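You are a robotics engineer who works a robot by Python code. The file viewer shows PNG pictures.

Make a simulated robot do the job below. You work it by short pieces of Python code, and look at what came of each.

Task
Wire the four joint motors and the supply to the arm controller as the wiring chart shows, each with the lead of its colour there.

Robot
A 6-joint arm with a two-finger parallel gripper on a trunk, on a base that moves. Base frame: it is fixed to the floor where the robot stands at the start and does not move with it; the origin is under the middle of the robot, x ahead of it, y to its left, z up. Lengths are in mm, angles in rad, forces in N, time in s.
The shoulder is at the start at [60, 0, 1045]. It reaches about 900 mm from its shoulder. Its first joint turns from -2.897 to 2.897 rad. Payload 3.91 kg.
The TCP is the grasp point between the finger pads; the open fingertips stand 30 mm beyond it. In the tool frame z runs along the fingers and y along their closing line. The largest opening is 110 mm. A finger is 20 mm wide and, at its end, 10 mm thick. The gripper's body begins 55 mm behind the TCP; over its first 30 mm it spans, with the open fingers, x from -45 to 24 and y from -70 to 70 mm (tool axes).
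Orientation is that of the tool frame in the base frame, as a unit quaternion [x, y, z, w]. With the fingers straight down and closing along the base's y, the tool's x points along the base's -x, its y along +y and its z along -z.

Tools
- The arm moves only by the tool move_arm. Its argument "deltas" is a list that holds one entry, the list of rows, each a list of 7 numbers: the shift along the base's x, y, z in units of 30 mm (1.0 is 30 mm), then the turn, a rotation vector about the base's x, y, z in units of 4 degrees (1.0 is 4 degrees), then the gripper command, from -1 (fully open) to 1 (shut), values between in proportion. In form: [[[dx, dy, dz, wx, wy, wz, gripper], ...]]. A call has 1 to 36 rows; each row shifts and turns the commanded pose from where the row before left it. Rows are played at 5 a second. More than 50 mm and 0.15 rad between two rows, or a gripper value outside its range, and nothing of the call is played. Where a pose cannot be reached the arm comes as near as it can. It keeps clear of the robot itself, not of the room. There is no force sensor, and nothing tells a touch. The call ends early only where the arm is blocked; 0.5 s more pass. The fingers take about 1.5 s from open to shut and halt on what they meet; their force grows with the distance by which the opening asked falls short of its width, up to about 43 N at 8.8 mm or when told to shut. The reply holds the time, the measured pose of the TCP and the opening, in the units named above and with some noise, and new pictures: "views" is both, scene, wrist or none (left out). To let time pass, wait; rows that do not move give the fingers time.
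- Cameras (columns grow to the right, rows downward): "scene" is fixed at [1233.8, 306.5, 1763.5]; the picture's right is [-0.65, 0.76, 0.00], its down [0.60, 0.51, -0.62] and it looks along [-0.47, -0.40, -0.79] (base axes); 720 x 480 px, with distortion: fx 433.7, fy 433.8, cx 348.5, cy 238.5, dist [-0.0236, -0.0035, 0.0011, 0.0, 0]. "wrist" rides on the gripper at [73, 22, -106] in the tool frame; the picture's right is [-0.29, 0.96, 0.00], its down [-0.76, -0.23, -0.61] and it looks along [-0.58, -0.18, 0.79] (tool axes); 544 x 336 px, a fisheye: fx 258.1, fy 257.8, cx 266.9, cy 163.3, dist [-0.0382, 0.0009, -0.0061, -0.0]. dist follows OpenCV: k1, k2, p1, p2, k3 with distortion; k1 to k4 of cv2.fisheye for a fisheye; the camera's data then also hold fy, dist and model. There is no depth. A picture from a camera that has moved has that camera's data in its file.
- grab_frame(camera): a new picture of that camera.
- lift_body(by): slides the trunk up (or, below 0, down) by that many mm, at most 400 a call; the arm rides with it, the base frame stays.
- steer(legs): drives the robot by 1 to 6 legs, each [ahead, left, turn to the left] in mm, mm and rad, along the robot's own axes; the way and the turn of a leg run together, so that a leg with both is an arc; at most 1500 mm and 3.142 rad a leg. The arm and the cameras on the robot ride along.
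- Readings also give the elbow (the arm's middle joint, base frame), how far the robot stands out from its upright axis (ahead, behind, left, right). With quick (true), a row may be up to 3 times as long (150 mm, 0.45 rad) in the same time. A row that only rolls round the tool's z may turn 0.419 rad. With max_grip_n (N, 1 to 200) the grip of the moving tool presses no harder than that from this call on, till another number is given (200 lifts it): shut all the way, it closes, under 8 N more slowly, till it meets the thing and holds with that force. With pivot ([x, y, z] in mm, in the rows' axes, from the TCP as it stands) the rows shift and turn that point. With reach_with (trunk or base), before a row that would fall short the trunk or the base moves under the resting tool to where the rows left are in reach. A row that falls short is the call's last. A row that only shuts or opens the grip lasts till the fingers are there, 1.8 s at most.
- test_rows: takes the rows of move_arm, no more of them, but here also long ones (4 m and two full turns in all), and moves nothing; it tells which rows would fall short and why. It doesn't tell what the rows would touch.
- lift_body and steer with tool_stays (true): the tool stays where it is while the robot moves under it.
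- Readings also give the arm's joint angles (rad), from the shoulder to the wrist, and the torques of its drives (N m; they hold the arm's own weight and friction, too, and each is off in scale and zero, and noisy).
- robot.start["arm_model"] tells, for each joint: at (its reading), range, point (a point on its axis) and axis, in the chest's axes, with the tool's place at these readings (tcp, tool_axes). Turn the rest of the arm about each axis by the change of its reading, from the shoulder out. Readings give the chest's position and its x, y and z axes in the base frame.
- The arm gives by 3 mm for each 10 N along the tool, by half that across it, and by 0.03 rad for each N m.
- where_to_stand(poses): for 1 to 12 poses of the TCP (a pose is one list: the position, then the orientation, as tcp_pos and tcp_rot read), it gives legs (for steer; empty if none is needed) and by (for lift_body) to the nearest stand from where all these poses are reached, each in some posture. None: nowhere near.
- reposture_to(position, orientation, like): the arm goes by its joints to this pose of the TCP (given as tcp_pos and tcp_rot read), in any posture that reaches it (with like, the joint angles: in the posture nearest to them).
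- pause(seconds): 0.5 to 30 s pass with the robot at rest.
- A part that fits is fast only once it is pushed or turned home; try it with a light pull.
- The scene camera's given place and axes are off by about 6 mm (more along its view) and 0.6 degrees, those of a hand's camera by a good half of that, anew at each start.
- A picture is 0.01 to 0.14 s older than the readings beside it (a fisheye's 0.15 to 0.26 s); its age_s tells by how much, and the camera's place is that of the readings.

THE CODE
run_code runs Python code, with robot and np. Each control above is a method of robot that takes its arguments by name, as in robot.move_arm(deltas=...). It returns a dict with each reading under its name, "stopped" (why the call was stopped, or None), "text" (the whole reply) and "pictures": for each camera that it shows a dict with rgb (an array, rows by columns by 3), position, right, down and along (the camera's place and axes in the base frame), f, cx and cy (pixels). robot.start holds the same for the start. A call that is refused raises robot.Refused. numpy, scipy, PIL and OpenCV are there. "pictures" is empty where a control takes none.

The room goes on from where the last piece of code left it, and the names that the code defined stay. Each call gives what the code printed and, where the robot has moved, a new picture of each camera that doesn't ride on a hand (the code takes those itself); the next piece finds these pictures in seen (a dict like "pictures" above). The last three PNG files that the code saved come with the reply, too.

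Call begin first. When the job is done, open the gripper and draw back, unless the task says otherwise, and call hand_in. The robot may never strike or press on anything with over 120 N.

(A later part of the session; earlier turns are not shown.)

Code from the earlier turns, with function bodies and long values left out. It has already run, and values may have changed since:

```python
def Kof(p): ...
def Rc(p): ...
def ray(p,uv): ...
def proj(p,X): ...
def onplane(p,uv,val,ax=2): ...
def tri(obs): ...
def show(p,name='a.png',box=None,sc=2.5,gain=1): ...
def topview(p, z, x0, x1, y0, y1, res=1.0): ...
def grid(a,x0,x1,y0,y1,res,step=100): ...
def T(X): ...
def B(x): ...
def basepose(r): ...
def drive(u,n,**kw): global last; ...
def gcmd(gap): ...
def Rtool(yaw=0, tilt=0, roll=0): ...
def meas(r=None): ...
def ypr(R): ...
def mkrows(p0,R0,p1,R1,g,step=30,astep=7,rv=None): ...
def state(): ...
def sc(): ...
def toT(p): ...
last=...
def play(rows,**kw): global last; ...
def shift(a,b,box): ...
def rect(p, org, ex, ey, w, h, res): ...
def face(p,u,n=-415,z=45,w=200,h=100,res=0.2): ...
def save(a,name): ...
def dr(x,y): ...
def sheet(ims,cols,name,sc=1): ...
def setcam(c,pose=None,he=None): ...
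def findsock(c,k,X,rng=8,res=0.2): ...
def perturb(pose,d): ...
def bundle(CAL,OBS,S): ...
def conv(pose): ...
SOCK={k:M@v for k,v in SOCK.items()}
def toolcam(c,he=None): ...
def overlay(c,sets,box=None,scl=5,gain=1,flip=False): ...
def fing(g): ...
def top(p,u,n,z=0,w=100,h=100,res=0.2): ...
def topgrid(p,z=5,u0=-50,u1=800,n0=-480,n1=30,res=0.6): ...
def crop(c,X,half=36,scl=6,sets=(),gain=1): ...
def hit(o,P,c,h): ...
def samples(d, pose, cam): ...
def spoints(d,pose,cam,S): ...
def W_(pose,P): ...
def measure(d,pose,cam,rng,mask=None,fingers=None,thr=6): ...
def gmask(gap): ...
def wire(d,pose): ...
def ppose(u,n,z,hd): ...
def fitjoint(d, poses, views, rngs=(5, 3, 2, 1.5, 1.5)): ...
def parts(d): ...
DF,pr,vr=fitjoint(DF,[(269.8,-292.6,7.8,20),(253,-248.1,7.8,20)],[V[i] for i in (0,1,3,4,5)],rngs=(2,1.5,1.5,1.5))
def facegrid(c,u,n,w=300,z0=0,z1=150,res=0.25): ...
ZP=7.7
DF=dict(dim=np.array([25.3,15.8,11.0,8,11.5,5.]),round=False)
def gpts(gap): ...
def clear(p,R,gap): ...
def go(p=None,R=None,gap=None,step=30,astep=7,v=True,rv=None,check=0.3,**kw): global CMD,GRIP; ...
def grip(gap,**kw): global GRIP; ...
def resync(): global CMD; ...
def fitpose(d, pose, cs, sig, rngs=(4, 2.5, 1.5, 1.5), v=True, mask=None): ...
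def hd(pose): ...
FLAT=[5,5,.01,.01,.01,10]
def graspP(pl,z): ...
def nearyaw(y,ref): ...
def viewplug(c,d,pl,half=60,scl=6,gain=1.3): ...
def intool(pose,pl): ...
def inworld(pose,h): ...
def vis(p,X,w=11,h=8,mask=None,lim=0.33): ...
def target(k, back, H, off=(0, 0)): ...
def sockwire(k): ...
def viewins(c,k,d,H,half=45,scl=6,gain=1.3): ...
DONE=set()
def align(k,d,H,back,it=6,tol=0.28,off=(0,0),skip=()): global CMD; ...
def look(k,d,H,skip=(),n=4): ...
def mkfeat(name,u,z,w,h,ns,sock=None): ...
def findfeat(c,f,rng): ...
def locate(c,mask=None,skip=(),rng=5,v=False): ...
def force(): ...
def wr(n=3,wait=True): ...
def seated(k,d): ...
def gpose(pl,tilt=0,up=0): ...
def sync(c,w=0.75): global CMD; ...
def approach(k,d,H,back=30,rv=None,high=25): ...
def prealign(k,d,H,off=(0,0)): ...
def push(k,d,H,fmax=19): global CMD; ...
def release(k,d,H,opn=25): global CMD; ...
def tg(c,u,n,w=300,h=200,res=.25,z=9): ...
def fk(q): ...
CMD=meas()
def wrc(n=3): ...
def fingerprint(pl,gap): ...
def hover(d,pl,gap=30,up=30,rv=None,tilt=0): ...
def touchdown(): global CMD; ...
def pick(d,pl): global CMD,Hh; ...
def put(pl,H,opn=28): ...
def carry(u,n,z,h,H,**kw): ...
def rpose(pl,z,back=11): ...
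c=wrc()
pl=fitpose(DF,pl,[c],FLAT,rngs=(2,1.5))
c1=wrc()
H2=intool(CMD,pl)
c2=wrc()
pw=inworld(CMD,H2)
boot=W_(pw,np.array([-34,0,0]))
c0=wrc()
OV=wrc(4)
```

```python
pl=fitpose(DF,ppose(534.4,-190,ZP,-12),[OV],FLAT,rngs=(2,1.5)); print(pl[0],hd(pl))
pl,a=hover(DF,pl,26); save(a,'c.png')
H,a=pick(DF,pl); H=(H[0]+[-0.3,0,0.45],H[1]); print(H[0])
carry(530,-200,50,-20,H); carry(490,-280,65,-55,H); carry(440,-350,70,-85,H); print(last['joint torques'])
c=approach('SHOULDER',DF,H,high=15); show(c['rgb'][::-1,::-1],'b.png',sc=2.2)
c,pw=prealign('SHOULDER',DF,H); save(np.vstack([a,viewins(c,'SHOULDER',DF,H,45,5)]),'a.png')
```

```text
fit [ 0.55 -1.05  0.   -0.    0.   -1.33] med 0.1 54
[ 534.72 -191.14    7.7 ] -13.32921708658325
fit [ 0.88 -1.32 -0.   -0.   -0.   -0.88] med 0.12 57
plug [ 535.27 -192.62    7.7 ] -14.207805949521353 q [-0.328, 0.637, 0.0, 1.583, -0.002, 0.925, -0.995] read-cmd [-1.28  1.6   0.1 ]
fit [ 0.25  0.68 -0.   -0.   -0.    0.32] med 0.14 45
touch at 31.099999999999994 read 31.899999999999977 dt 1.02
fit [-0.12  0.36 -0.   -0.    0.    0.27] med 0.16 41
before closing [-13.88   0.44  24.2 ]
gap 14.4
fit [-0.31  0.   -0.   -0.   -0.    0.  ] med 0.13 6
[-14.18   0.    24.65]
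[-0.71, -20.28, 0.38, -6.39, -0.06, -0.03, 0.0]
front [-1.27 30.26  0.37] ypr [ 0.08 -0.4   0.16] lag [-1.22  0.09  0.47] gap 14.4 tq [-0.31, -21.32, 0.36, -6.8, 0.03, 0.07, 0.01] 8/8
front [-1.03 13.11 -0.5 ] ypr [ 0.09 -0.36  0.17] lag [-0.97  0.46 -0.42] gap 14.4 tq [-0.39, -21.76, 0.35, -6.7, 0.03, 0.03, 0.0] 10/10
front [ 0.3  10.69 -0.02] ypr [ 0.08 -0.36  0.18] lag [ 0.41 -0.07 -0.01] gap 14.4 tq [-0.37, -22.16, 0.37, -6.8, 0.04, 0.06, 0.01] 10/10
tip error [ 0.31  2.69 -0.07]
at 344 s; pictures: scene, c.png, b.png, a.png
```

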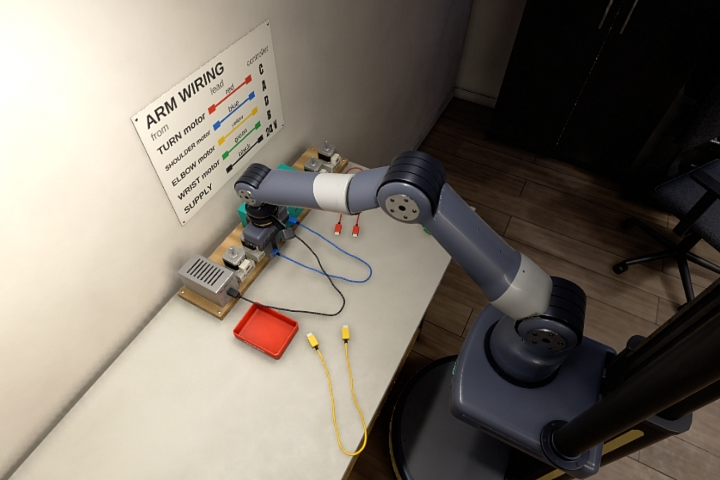

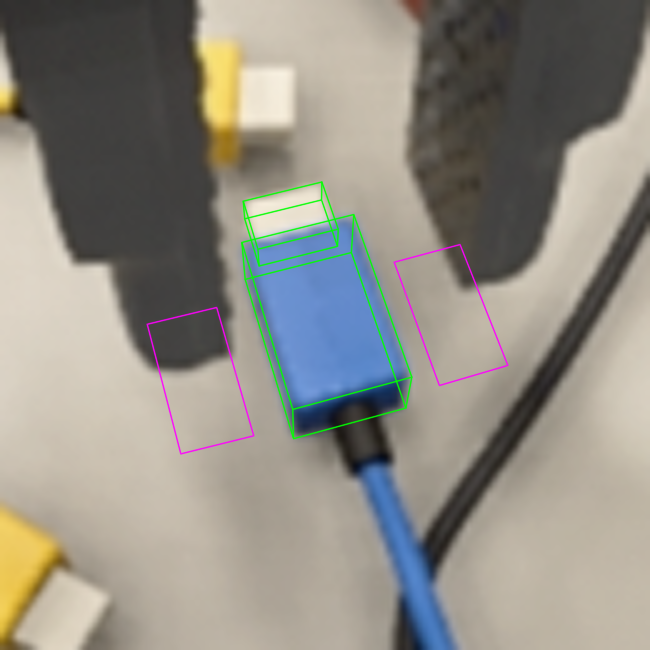

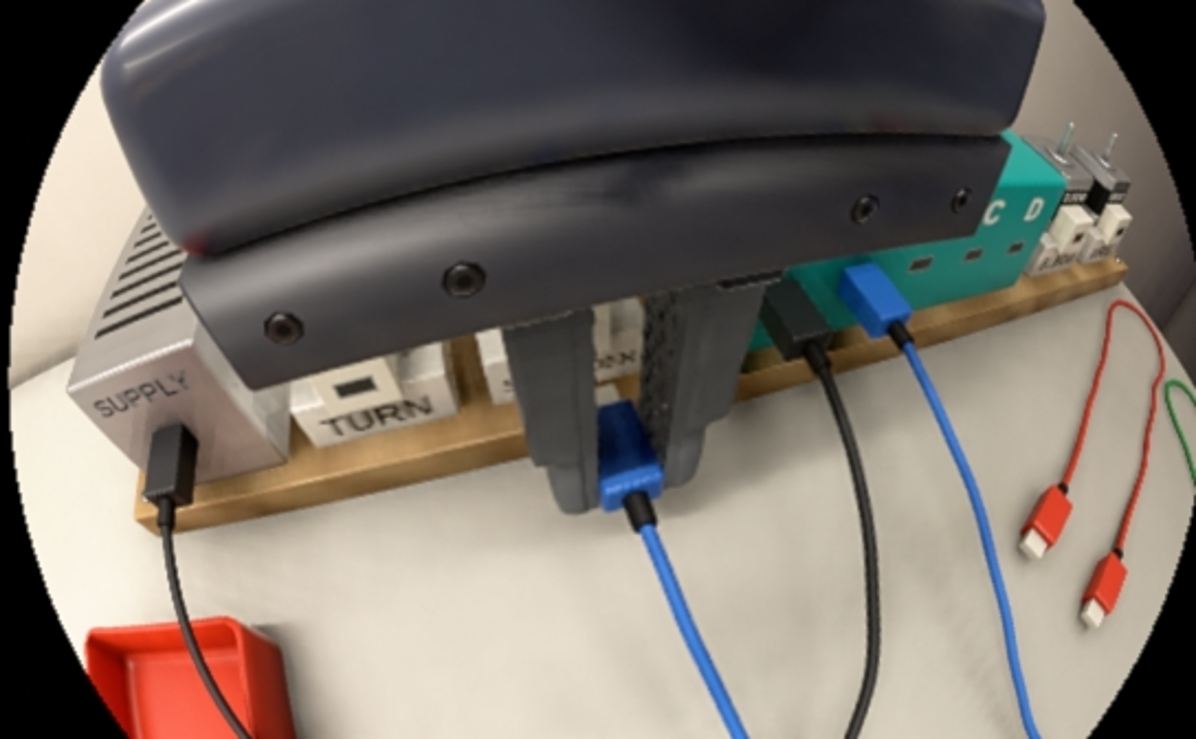

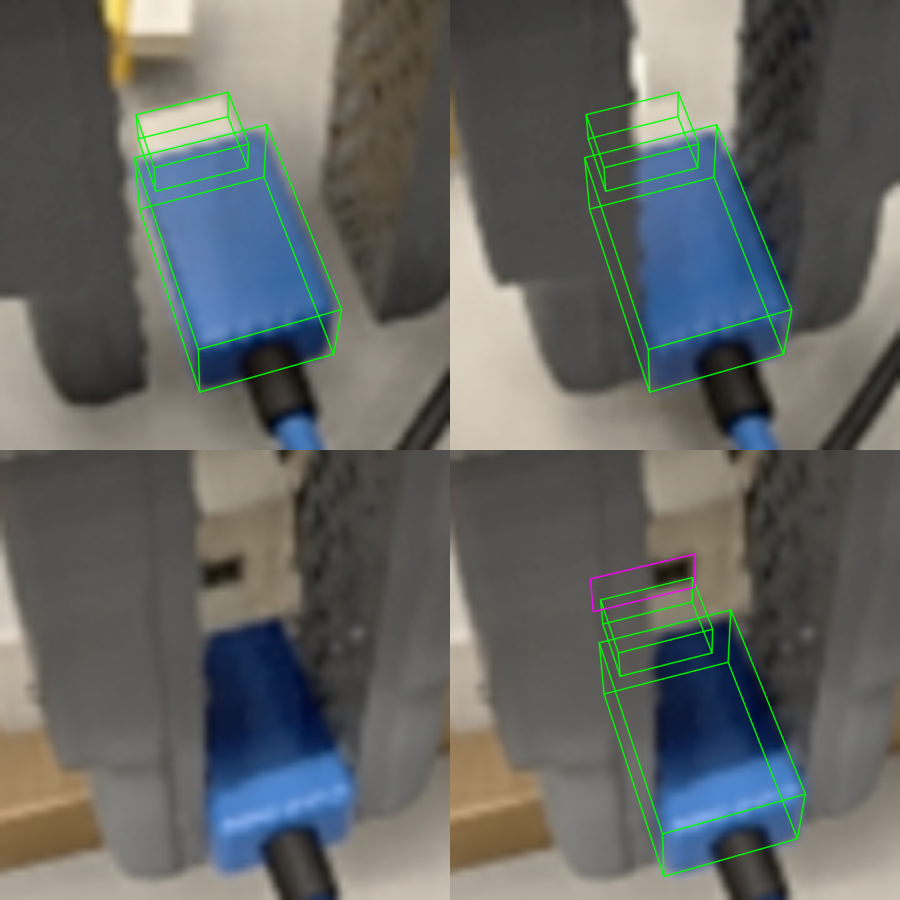

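```python
def look(k,d,H,skip=(),n=4):
    c=locate(wr(n),skip=set(skip)|DONE|{k}); pw=inworld(c['pose'],H)
    print('front',pw[0]-SOCK[k],'lag',c['pose'][0]-CMD[0],'tq1',last['joint torques'][0],c.get('used'),end='')
    return c,pw
c,ok=push('SHOULDER',DF,H); print(ok); a=viewins(c,'SHOULDER',DF,H,45,6)
if ok: a=np.hstack([a,release('SHOULDER',DF,H)])
save(a,'a.png')
```

```text
front [-0.17  8.36  0.35] lag [-0.47 -0.33  0.37] tq1 -0.31 11/11   F -0.2
front [0.04 6.63 0.32] lag [-0.27 -0.04  0.33] tq1 0.04 11/11   F 2.4
front [-0.11  5.79  0.34] lag [-0.43  1.09  0.37] tq1 0.24 13/13   F 4.2
front [0.01 4.73 0.37] lag [-0.26  1.88  0.48] tq1 -0.46 13/14   F 7.3
front [0.01 3.9  0.38] lag [-0.31  3.    0.52] tq1 0.38 13/13   F 9.8
front [0.2  1.24 0.24] lag [-0.07  2.42  0.33] tq1 -0.4 12/13   F 9.0
front [ 0.23 -0.21  0.23] lag [-0.06  2.88  0.38] tq1 0.87 12/13   F 10.0
front [ 0.24 -0.49  0.22] lag [-0.09  4.53  0.4 ] tq1 1.11 12/13   F 14.4
front [ 0.23 -0.5   0.22] lag [-0.1   5.95  0.43] tq1 0.81 12/13   F 17.4
front [ 0.19 -0.64  0.23] lag [-0.12  7.17  0.52] tq1 0.7 12/13   F 22.0
True
front [ 0.17 -0.7   0.19] lag [-0.17  0.71  0.22] tq1 0.38 13/13   F 5.3
front [ 0.17 -0.65  0.21] lag [-0.2  -0.1   0.21] tq1 0.76 13/14   F 3.1
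front [ 0.18 -0.62  0.18] lag [-0.15 -0.99  0.2 ] tq1 -0.05 12/13   F 1.6
front [ 0.18 -0.64  0.21] lag [-0.16 -1.79  0.15] tq1 0.06 14/14   F -2.6
front [ 0.18 -0.64  0.19] lag [-0.13  3.4   0.31] tq1 0.61 12/13   F 8.9
front [ 0.17 -0.63  0.17] lag [-0.14  1.32  0.25] tq1 -0.02 12/13   F 6.6
gap 24.8
under pull -0.64
fit [ 0.18  0.07  0.   -0.   -0.    1.09] med 0.09 24
at 363 s; pictures: scene, a.png
```

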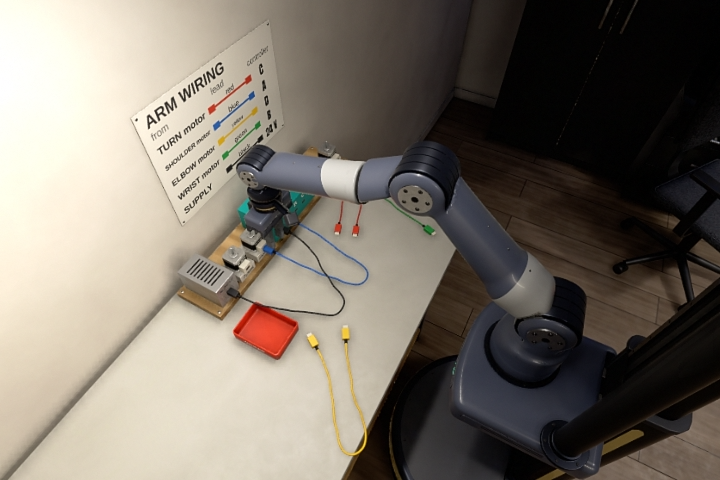

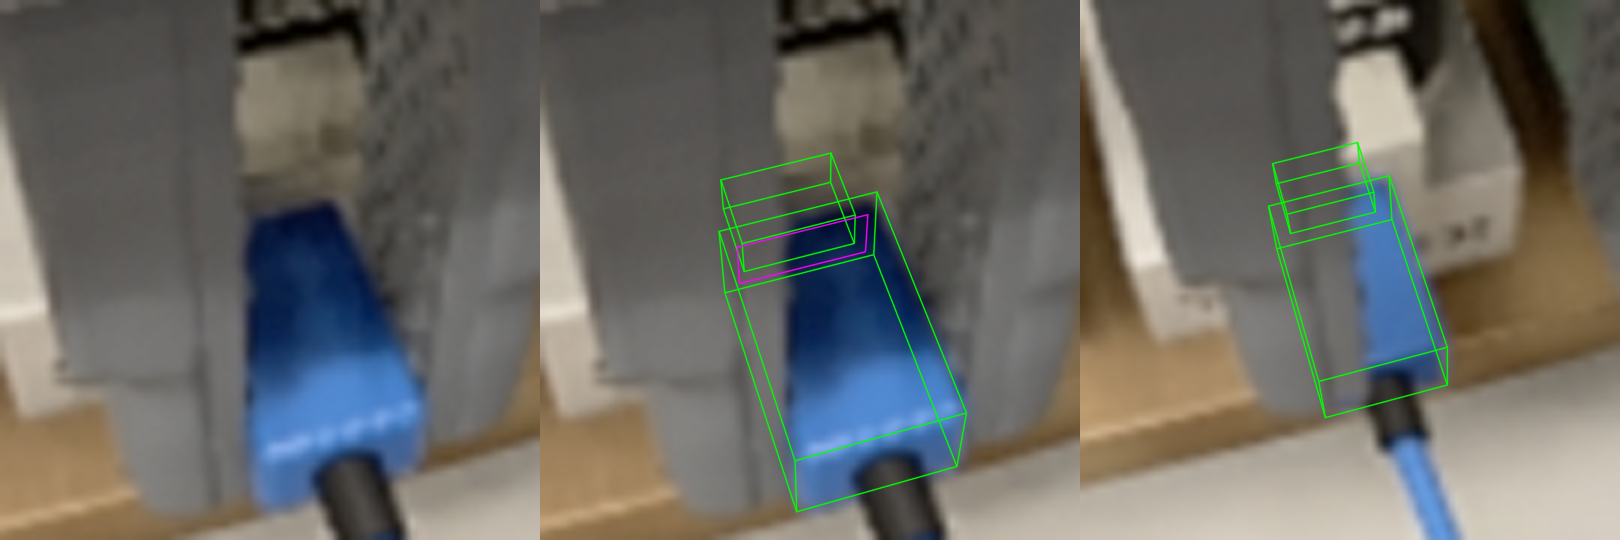

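```python
go([400,-340,140],v=False); drive(330,288); CMD=meas()
go([270,-330,140],Rtool(0,0),gap=28); c=locate(wr(),v=True); sync(c,1)
pl,a=hover(DF,pr[0],28); save(a,'c.png')
```

```text
base [330.12 286.94] -89.05022971393653 None
t 366.0 tcp [ 270.61 -329.62  140.9 ] ypr [0.23 0.32 0.03] gap 27.4 err [0.61 0.38 0.9 ] q [0.126, 0.803, 0.0, 1.023, 0.002, 1.309, -0.112]
[-0.19  0.29  1.11 -0.03 -0.02 -0.08] {'WRIST': 0.02, 'ELBOW': 0.05, 'C': 0.2, 'TURN': 0.06, 'LA': 0.16, 'LC': 0.08, 'L24': 0.06, 'LV': 0.05, 'mSHOULDER': 0.88, 'bTURN': 0.2, 'mTURN': 0.12}
fit [1.66 0.21 0.   0.   0.   0.48] med 0.14 57
plug [ 272.14 -291.85    7.62] 20.554116014176024 q [0.155, 0.834, 0.0, 1.229, 0.002, 1.082, -2.058] read-cmd [ 0.58  0.71 -1.4 ]
at 372 s; pictures: scene, c.png
```

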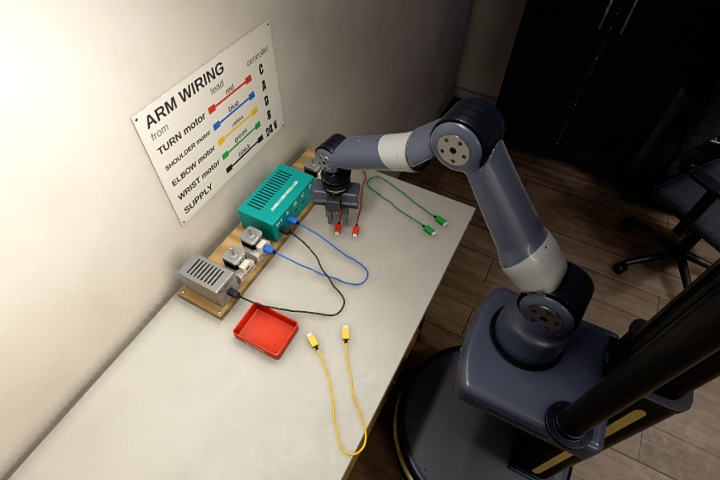

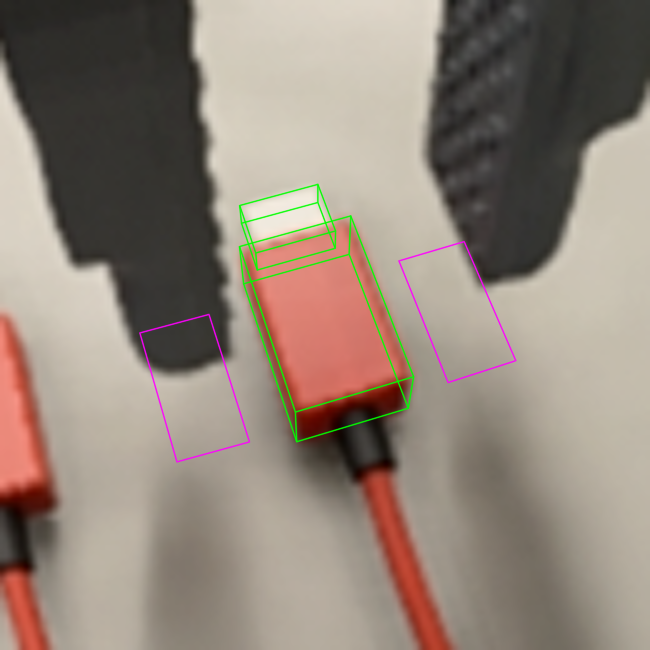

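```python
H,a=pick(DF,pl); H=(H[0]+[-0.1,0,0.35],H[1]); print(H[0])
carry(275,-310,60,5,H); carry(268,-350,75,-45,H); carry(254,-372,75,-88,H)
c=approach('C',DF,H,high=15); print(); show(c['rgb'][::-1,::-1],'b.png',sc=2.2)
def look(k,d,H,skip=(),n=4,end='\n'):
    c=locate(wr(n),skip=set(skip)|DONE|{k}); pw=inworld(c['pose'],H)
    print('front',pw[0]-SOCK[k],'lag',c['pose'][0]-CMD[0],'tq1',last['joint torques'][0],c.get('used'),end='\n' if n==4 else '')
    return c,pw
c,pw=prealign('C',DF,H); save(np.vstack([a,viewins(c,'C',DF,H,45,5)]),'a.png')
```

```text
fit [-0.03 -0.56 -0.    0.    0.   -0.16] med 0.11 57
touch at 32.1 read 32.700000000000045 dt 3.07
fit [-0.39  0.88 -0.   -0.   -0.   -0.45] med 0.23 57
before closing [-13.51   0.83  24.34]
gap 14.5
fit [-0.6  0.  -0.  -0.  -0.   0. ] med 0.12 6
[-13.61   0.    24.69]
front [ 1.03 29.06 -0.42] lag [ 0.95 -0.86 -0.46] tq1 -0.32 5/5
front [ 0.47 12.23 -0.01] lag [ 0.38 -0.18 -0.06] tq1 -0.36 7/7
front [-0.27 10.8   0.04] lag [-0.31  0.13  0.05] tq1 -0.41 8/8
tip error [-0.28  2.8   0.07]
at 390 s; pictures: scene, b.png, a.png
```

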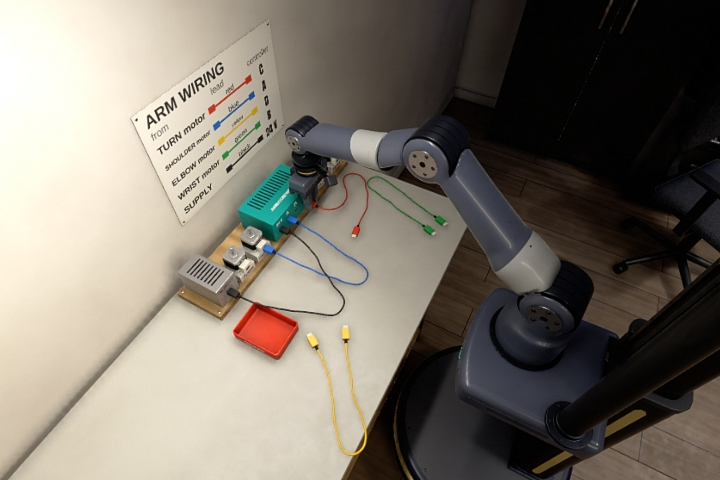

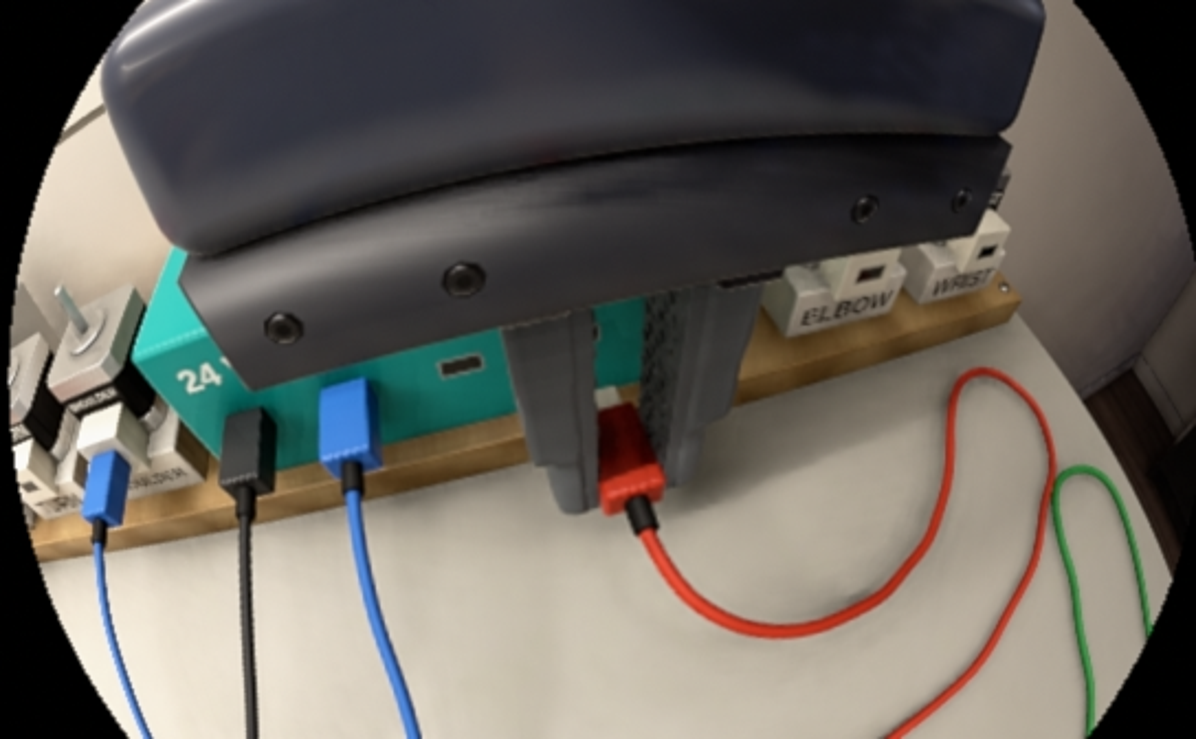

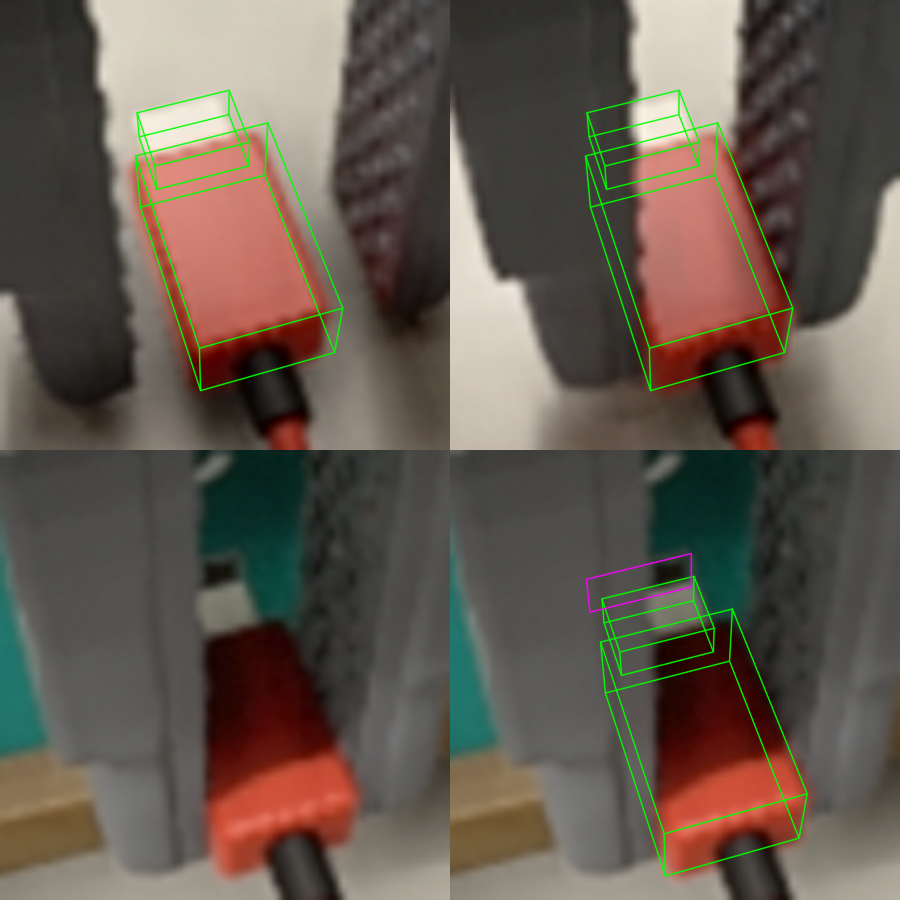

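```python
c,ok=push('C',DF,H); print(ok); a=viewins(c,'C',DF,H,45,6)
if ok:
    a=np.hstack([a,release('C',DF,H)])
    go([250,-250,130],Rtool(0,0),gap=100); OV=wrc(); save(tg(OV,240,-260,240,160,.2,13),'b.png')
save(a,'a.png')
```

```text
front [-0.54  8.5   0.3 ] lag [-0.3  -0.29  0.26] tq1 -0.4 9/9   F -0.3
front [0.02 6.7  0.07] lag [ 0.27 -0.09  0.04] tq1 -0.56 8/8   F 1.8
front [0.01 5.43 0.11] lag [0.47 0.57 0.11] tq1 -0.85 9/9   F 3.0
front [0.05 4.46 0.16] lag [0.48 1.46 0.24] tq1 -0.68 9/9   F 7.0
front [-0.01  3.46  0.21] lag [0.38 2.44 0.3 ] tq1 -0.83 8/9   F 10.0
front [0.   2.89 0.21] lag [0.39 3.76 0.36] tq1 -1.01 7/9   F 12.5
front [ 0.03 -0.05  0.11] lag [0.42 2.46 0.18] tq1 -0.34 10/10   F 9.3
front [ 0.05 -0.9   0.11] lag [0.47 3.48 0.25] tq1 -0.83 9/9   F 11.3
front [ 0.04 -0.91  0.15] lag [0.45 5.36 0.35] tq1 -0.74 9/9   F 16.6
front [ 0.04 -0.91  0.15] lag [0.44 6.72 0.42] tq1 -1.17 9/9   F 22.3
True
front [ 0.03 -0.96  0.14] lag [0.44 0.16 0.16] tq1 0.14 10/10   F 5.2
front [ 0.05 -0.95  0.1 ] lag [ 0.46 -0.63  0.08] tq1 0.21 10/10   F 0.6
front [ 0.03 -0.93  0.11] lag [ 0.41 -1.44  0.05] tq1 0.88 10/10   F -2.3
front [ 0.04 -0.96  0.12] lag [0.43 3.72 0.22] tq1 -0.8 9/9   F 11.2
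front [ 0.05 -0.96  0.11] lag [0.44 0.97 0.14] tq1 0.32 9/9   F 5.2
gap 24.6
under pull -0.93
fit [ 0.77 -0.05 -0.    0.    0.   -0.27] med 0.11 24
t 409.8 tcp [ 250.09 -249.23  130.6 ] ypr [-0.02  0.43 -0.2 ] gap 100.3 err [0.09 0.77 0.6 ] q [0.183, 0.621, 0.0, 1.367, 0.002, 1.147, -0.168]
at 410 s; pictures: scene, b.png, a.png
```

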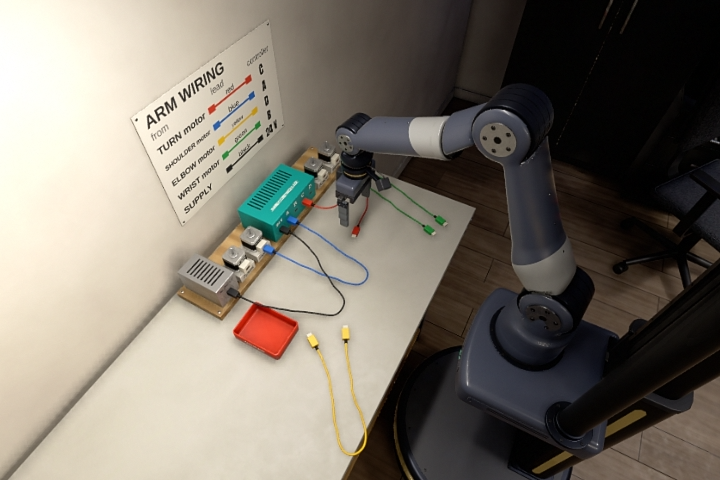

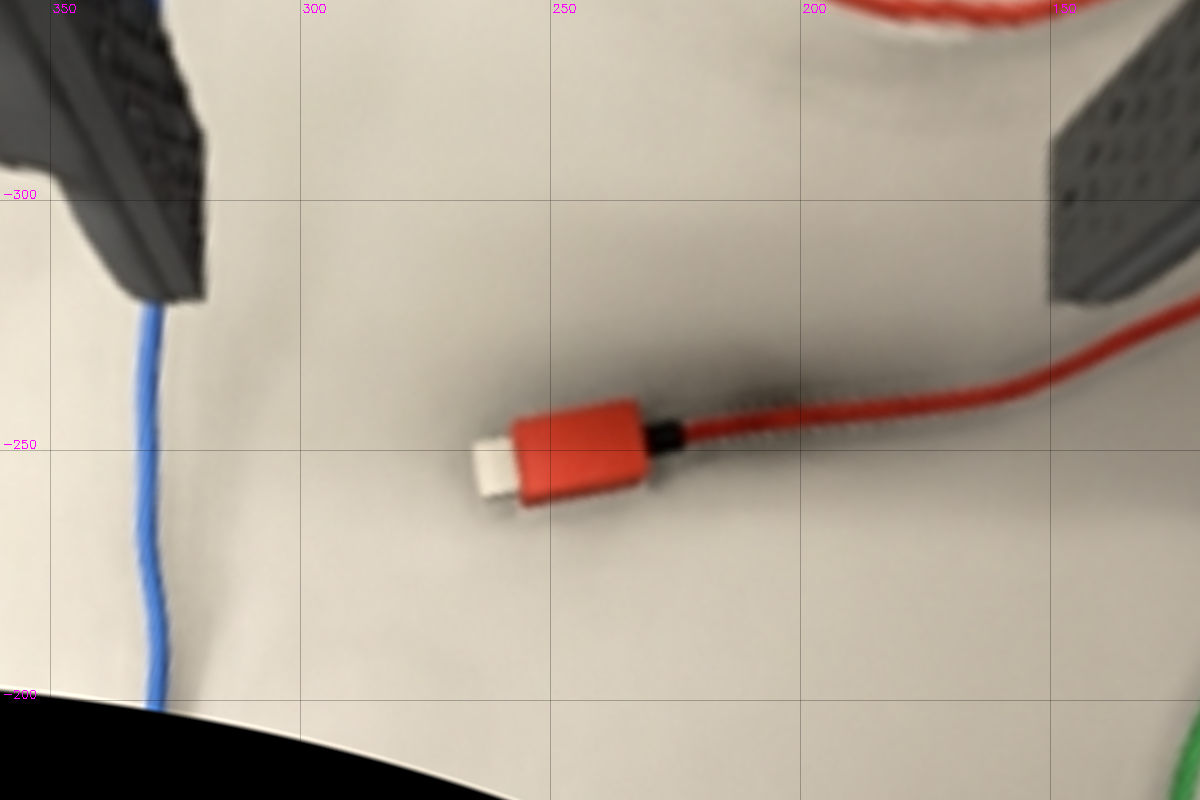

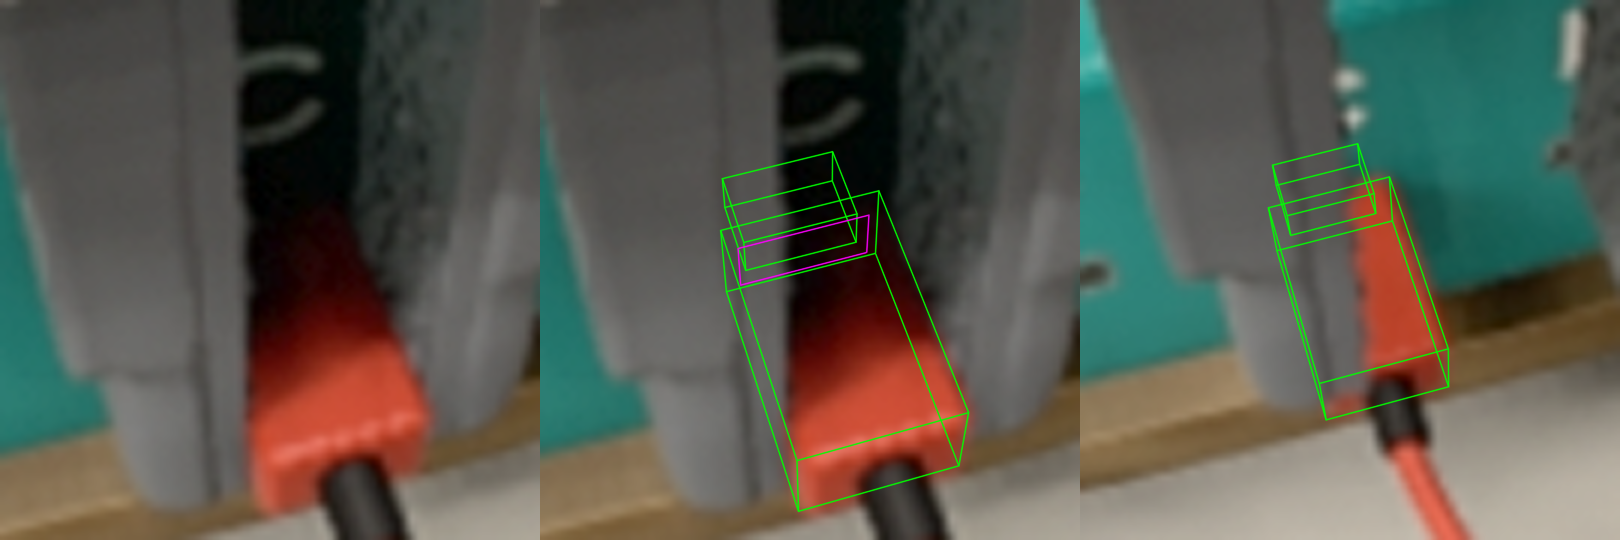

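```python
pl=fitpose(DF,ppose(256.4,-247.6,ZP,9),[OV],FLAT,rngs=(2,1.5))
pl,a=hover(DF,pl,28)
H,a=pick(DF,pl); H=(H[0]+[0.1,0,0.35],H[1]); print(H[0])
carry(270,-240,70,9,H); carry(400,-170,90,15,H); carry(490,-180,90,-15,H); print(last['joint torques']); carry(510,-270,90,-65,H); carry(498,-360,80,-88,H)
c=approach('TURN',DF,H,high=15); show(c['rgb'][::-1,::-1],'b.png',sc=2.2)
c,pw=prealign('TURN',DF,H); save(np.vstack([a,viewins(c,'TURN',DF,H,45,5)]),'a.png')
```

```text
fit [-0.15 -0.69 -0.   -0.   -0.    1.87] med 0.15 45
fit [ 1.75 -0.1  -0.   -0.    0.   -0.24] med 0.11 57
plug [ 258.1  -248.07    7.7 ] 10.626147037719248 q [0.202, 0.735, 0.0, 1.407, 0.003, 1.004, -1.946] read-cmd [-1.28 -1.18  1.2 ]
fit [ 0.33 -0.37 -0.   -0.   -0.   -0.34] med 0.18 57
touch at 31.1 read 33.10000000000002 dt 1.48
fit [-0.12  0.13 -0.   -0.   -0.   -0.11] med 0.24 56
before closing [-13.81  -0.    24.24]
gap 15.0
fit [ 0.22  0.    0.   -0.    0.    0.  ] med 0.18 6
[-13.71   0.    24.59]
[-0.7, -13.95, 0.33, -6.15, -0.01, 0.1, 0.05]
front [-1.11 28.92 -0.11] lag [-1.18 -1.04 -0.13] tq1 -0.38 3/3
front [-0.68 11.96 -0.66] lag [-0.76 -0.49 -0.69] tq1 -0.39 5/5
front [ 0.59 11.28  0.69] lag [0.68 0.63 0.77] tq1 -0.32 8/8
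front [-0.02 10.71 -0.35] lag [-0.07  0.13 -0.4 ] tq1 -0.33 8/8
tip error [-0.    2.71 -0.33]
at 439 s; pictures: scene, b.png, a.png
```

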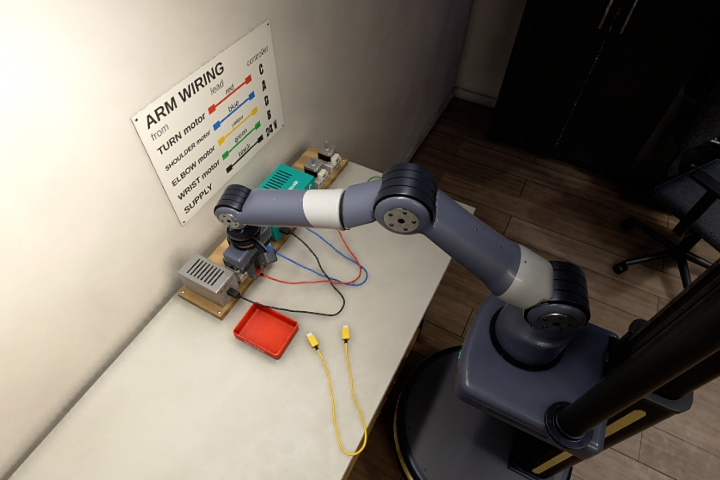

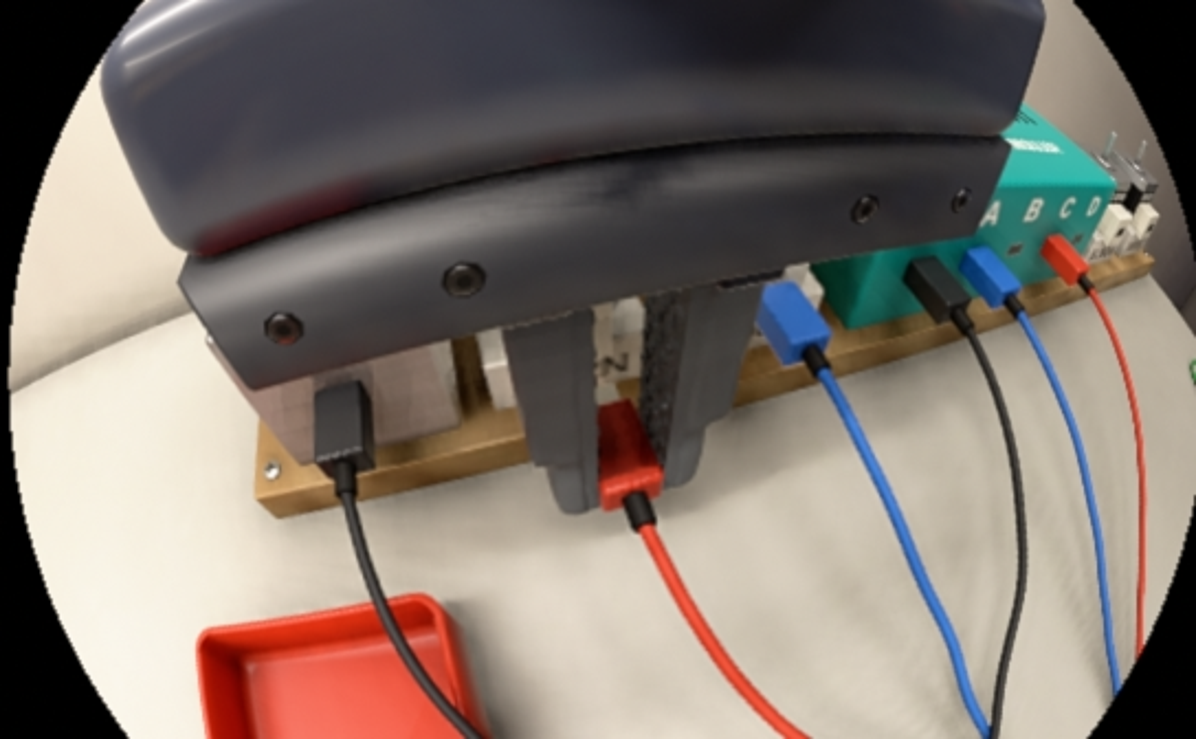

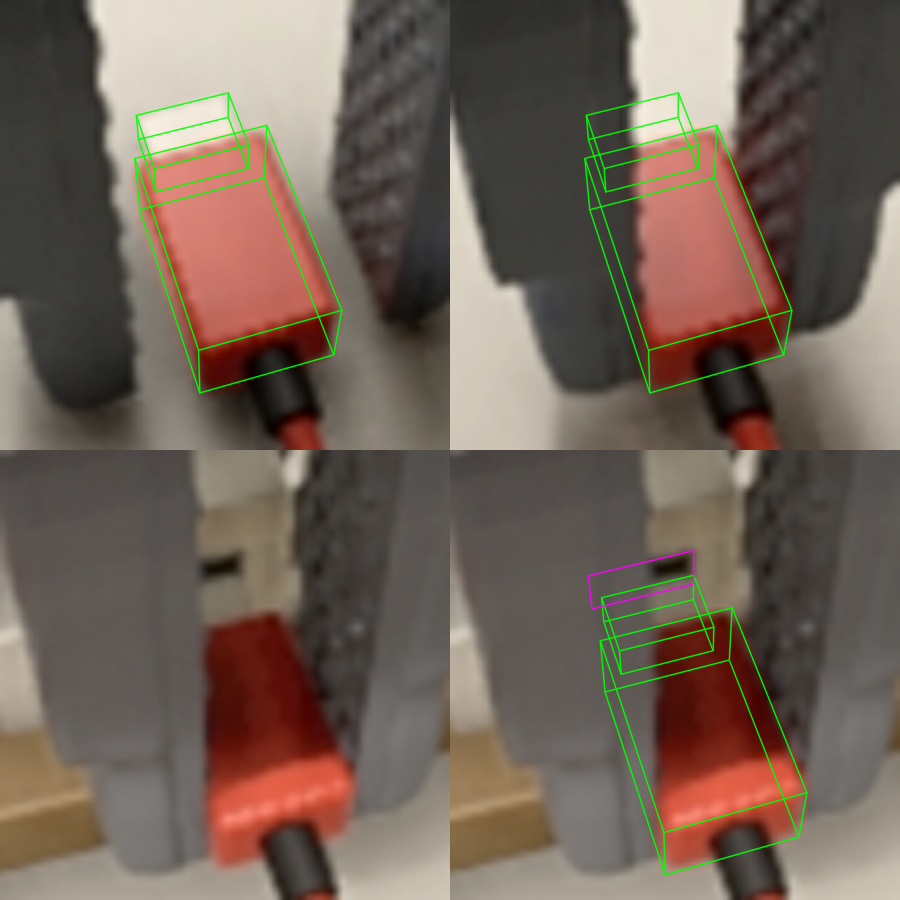

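```python
c,ok=push('TURN',DF,H); print(ok); a=viewins(c,'TURN',DF,H,45,6)
if ok:
    a=np.hstack([a,release('TURN',DF,H)])
    go([400,-300,160],v=False); go([130,-190,200],Rtool(0,0),gap=100); OV=wrc(); save(tg(OV,150,-210,340,380,.35,9),'b.png')
save(a,'a.png')
```

```text
front [-0.08  8.58  0.01] lag [-0.07 -0.13  0.36] tq1 -0.27 8/8   F 0.2
front [-0.13  7.08  0.1 ] lag [-0.13  0.34  0.46] tq1 0.16 8/8   F 2.6
front [-0.02  6.27  0.05] lag [0.02 1.49 0.44] tq1 0.09 9/9   F 5.2
front [-0.01  5.32  0.07] lag [0.03 2.43 0.52] tq1 0.74 9/9   F 7.5
front [0.01 4.23 0.12] lag [0.01 3.24 0.62] tq1 1.59 9/9   F 10.4
front [0.07 1.27 0.04] lag [0.09 2.42 0.46] tq1 0.97 8/8   F 8.8
front [0.1  0.18 0.04] lag [0.12 3.22 0.53] tq1 1.65 8/8   F 10.6
front [0.16 0.02 0.01] lag [0.23 4.95 0.55] tq1 1.73 8/8   F 15.2
front [0.08 0.13 0.18] lag [0.1  6.43 0.79] tq1 2.53 8/8   F 19.4
True
front [ 0.18  0.04 -0.02] lag [0.21 0.65 0.39] tq1 0.54 8/8   F 4.2
front [0.11 0.07 0.05] lag [ 0.1 -0.1  0.4] tq1 0.88 8/8   F 1.6
front [ 0.15 -0.02 -0.02] lag [ 0.16 -0.95  0.25] tq1 -0.03 8/8   F -2.5
front [0.16 0.05 0.03] lag [0.2  4.16 0.56] tq1 2.12 8/8   F 12.2
front [0.14 0.05 0.05] lag [0.15 1.22 0.44] tq1 0.78 8/8   F 3.8
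gap 24.6
under pull -0.02
fit [2.07 0.05 0.   0.   0.   0.41] med 0.12 23
t 460.3 tcp [ 129.75 -190.57  201.3 ] ypr [-0.18  0.16  0.02] gap 99.5 err [-0.25 -0.57  1.3 ] q [0.464, 0.496, 0.0, 1.335, 0.0, 1.312, -0.447]
at 461 s; pictures: scene, b.png, a.png
```

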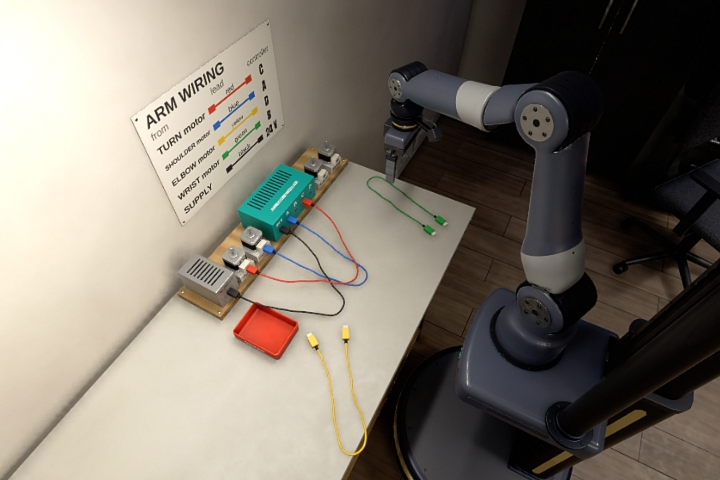

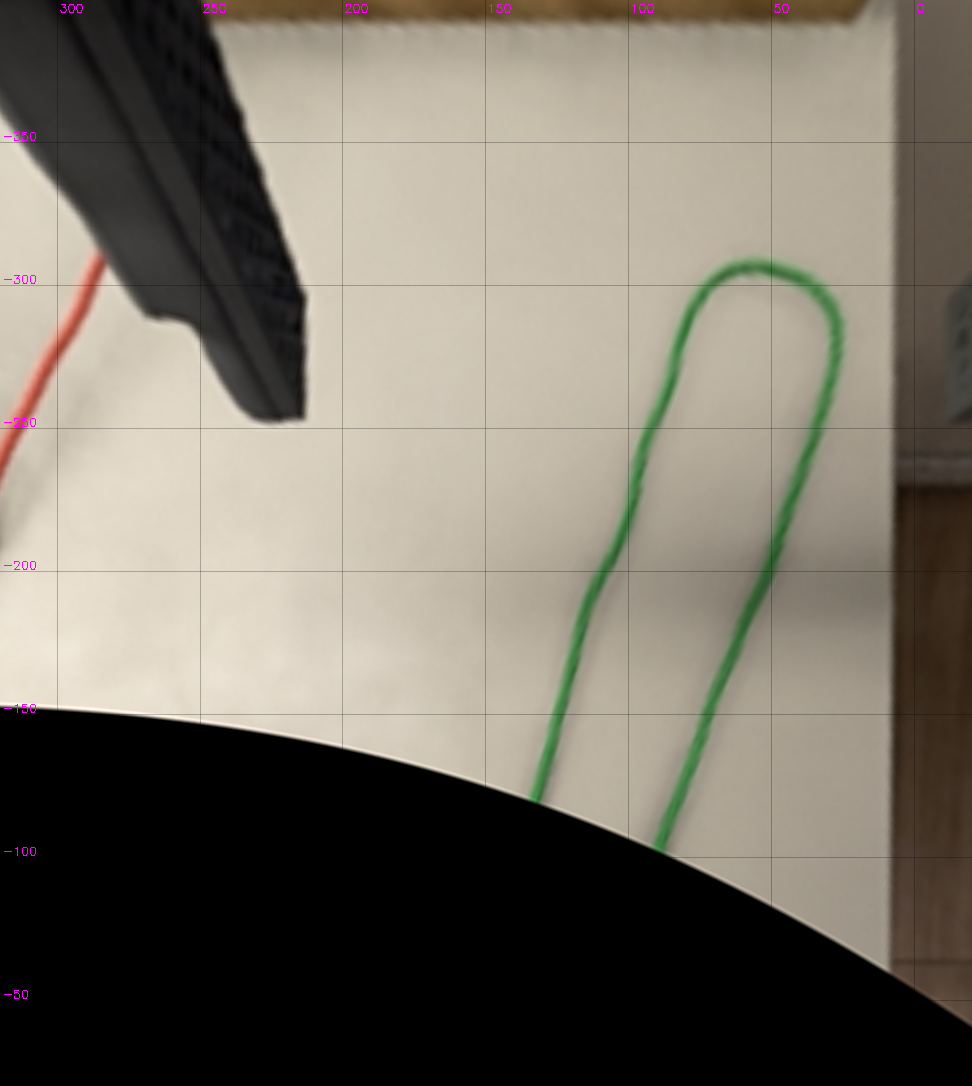

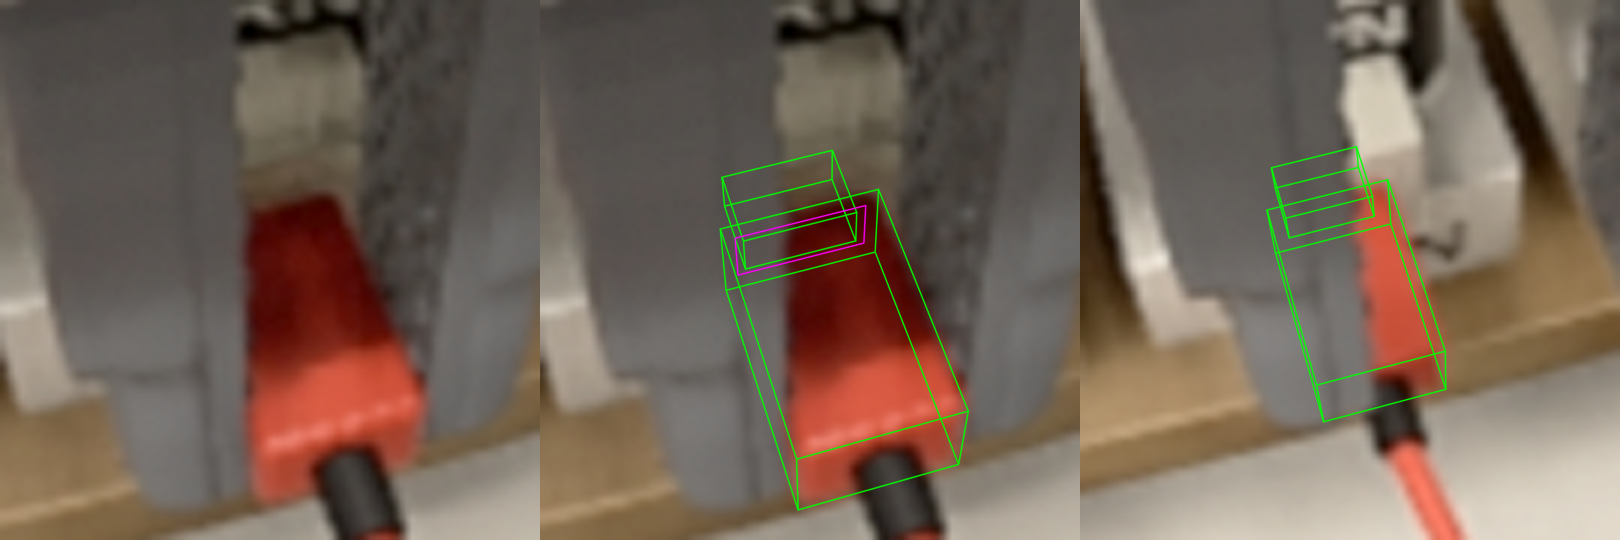

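```python
go([270,-220,200],Rtool(0,0),gap=100,v=False); drive(172,288); CMD=meas()
go([180,-320,140],Rtool(0,0),gap=100); c=locate(wr(),v=True); sync(c,1)
go([130,-90,130],Rtool(0,0),v=False); OV=wrc(); save(tg(OV,130,-80,200,140,.2,13),'b.png')
```

```text
base [171.65 289.34] -89.0390462086673 None
t 466.0 tcp [ 182.06 -321.81  138.4 ] ypr [-0.18 -0.    0.  ] gap 99.5 err [ 2.06 -1.81 -1.6 ] q [0.0, 0.782, 0.0, 1.072, 0.0, 1.29, 0.017]
[ 0.86  1.02 -0.75  0.01  0.01  0.15] {'ELBOW': 0.03, 'D': 0.04, 'L24': 0.02, 'LV': 0.06, 'bELBOW': 0.07, 'mSHOULDER': 0.36}
at 470 s; pictures: scene, b.png
```

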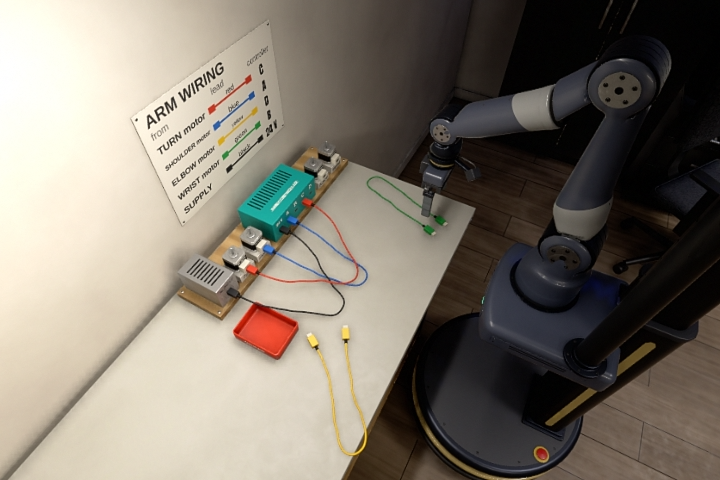

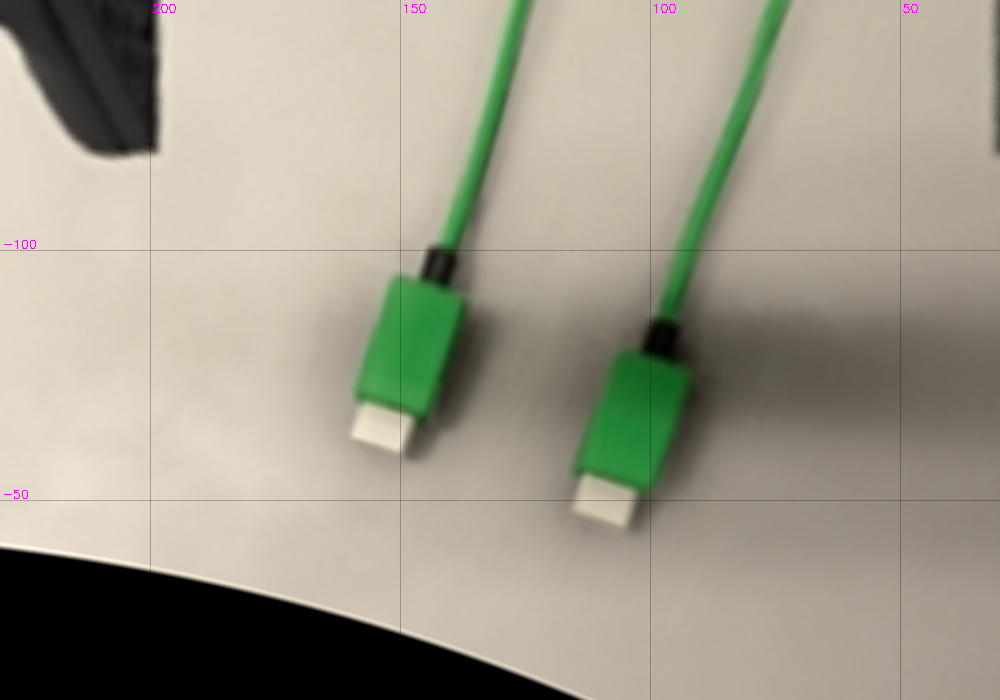

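```python
pl=fitpose(DF,ppose(151.6,-71,ZP,73),[OV],FLAT,rngs=(2,1.5))
go([150,-90,130],Rtool(80,0),gap=28,v=False)
pl,a=hover(DF,pl,28)
H,a=pick(DF,pl); H=(H[0]+[0.1,0,0.35],H[1]); print(H[0]); save(a,'a.png')
carry(160,-85,50,65,H); carry(235,-150,70,30,H); carry(285,-250,85,-20,H); state()
```

```text
fit [ 1.41 -0.09 -0.   -0.   -0.   -3.11] med 0.28 48
fit [ 1.35  0.5  -0.    0.    0.    0.28] med 0.12 56
plug [152.09 -68.24   7.7 ] 70.17323422658087 q [0.101, 0.38, 0.0, 2.012, -0.003, 0.749, -2.878] read-cmd [-0.87  0.52  0.5 ]
fit [-0.14  0.08 -0.    0.    0.    0.49] med 0.1 57
touch at 30.099999999999994 read 31.899999999999977 dt 1.6
fit [ 0.45 -0.45  0.    0.    0.    0.78] med 0.12 57
before closing [-14.45  -0.45  24.2 ]
gap 14.5
fit [ 0.5 -0.   0.   0.   0.  -0. ] med 0.09 6
[-14.35   0.    24.55]
t 490.8 tcp [ 271.68 -246.53  108.8 ] ypr [70.35 -0.24 -0.1 ] gap 14.5 err [ 0.16 -1.44 -0.75] q [-0.187, 0.656, 0.0, 1.384, -0.003, 1.105, -1.025]
at 491 s; pictures: scene, a.png
```

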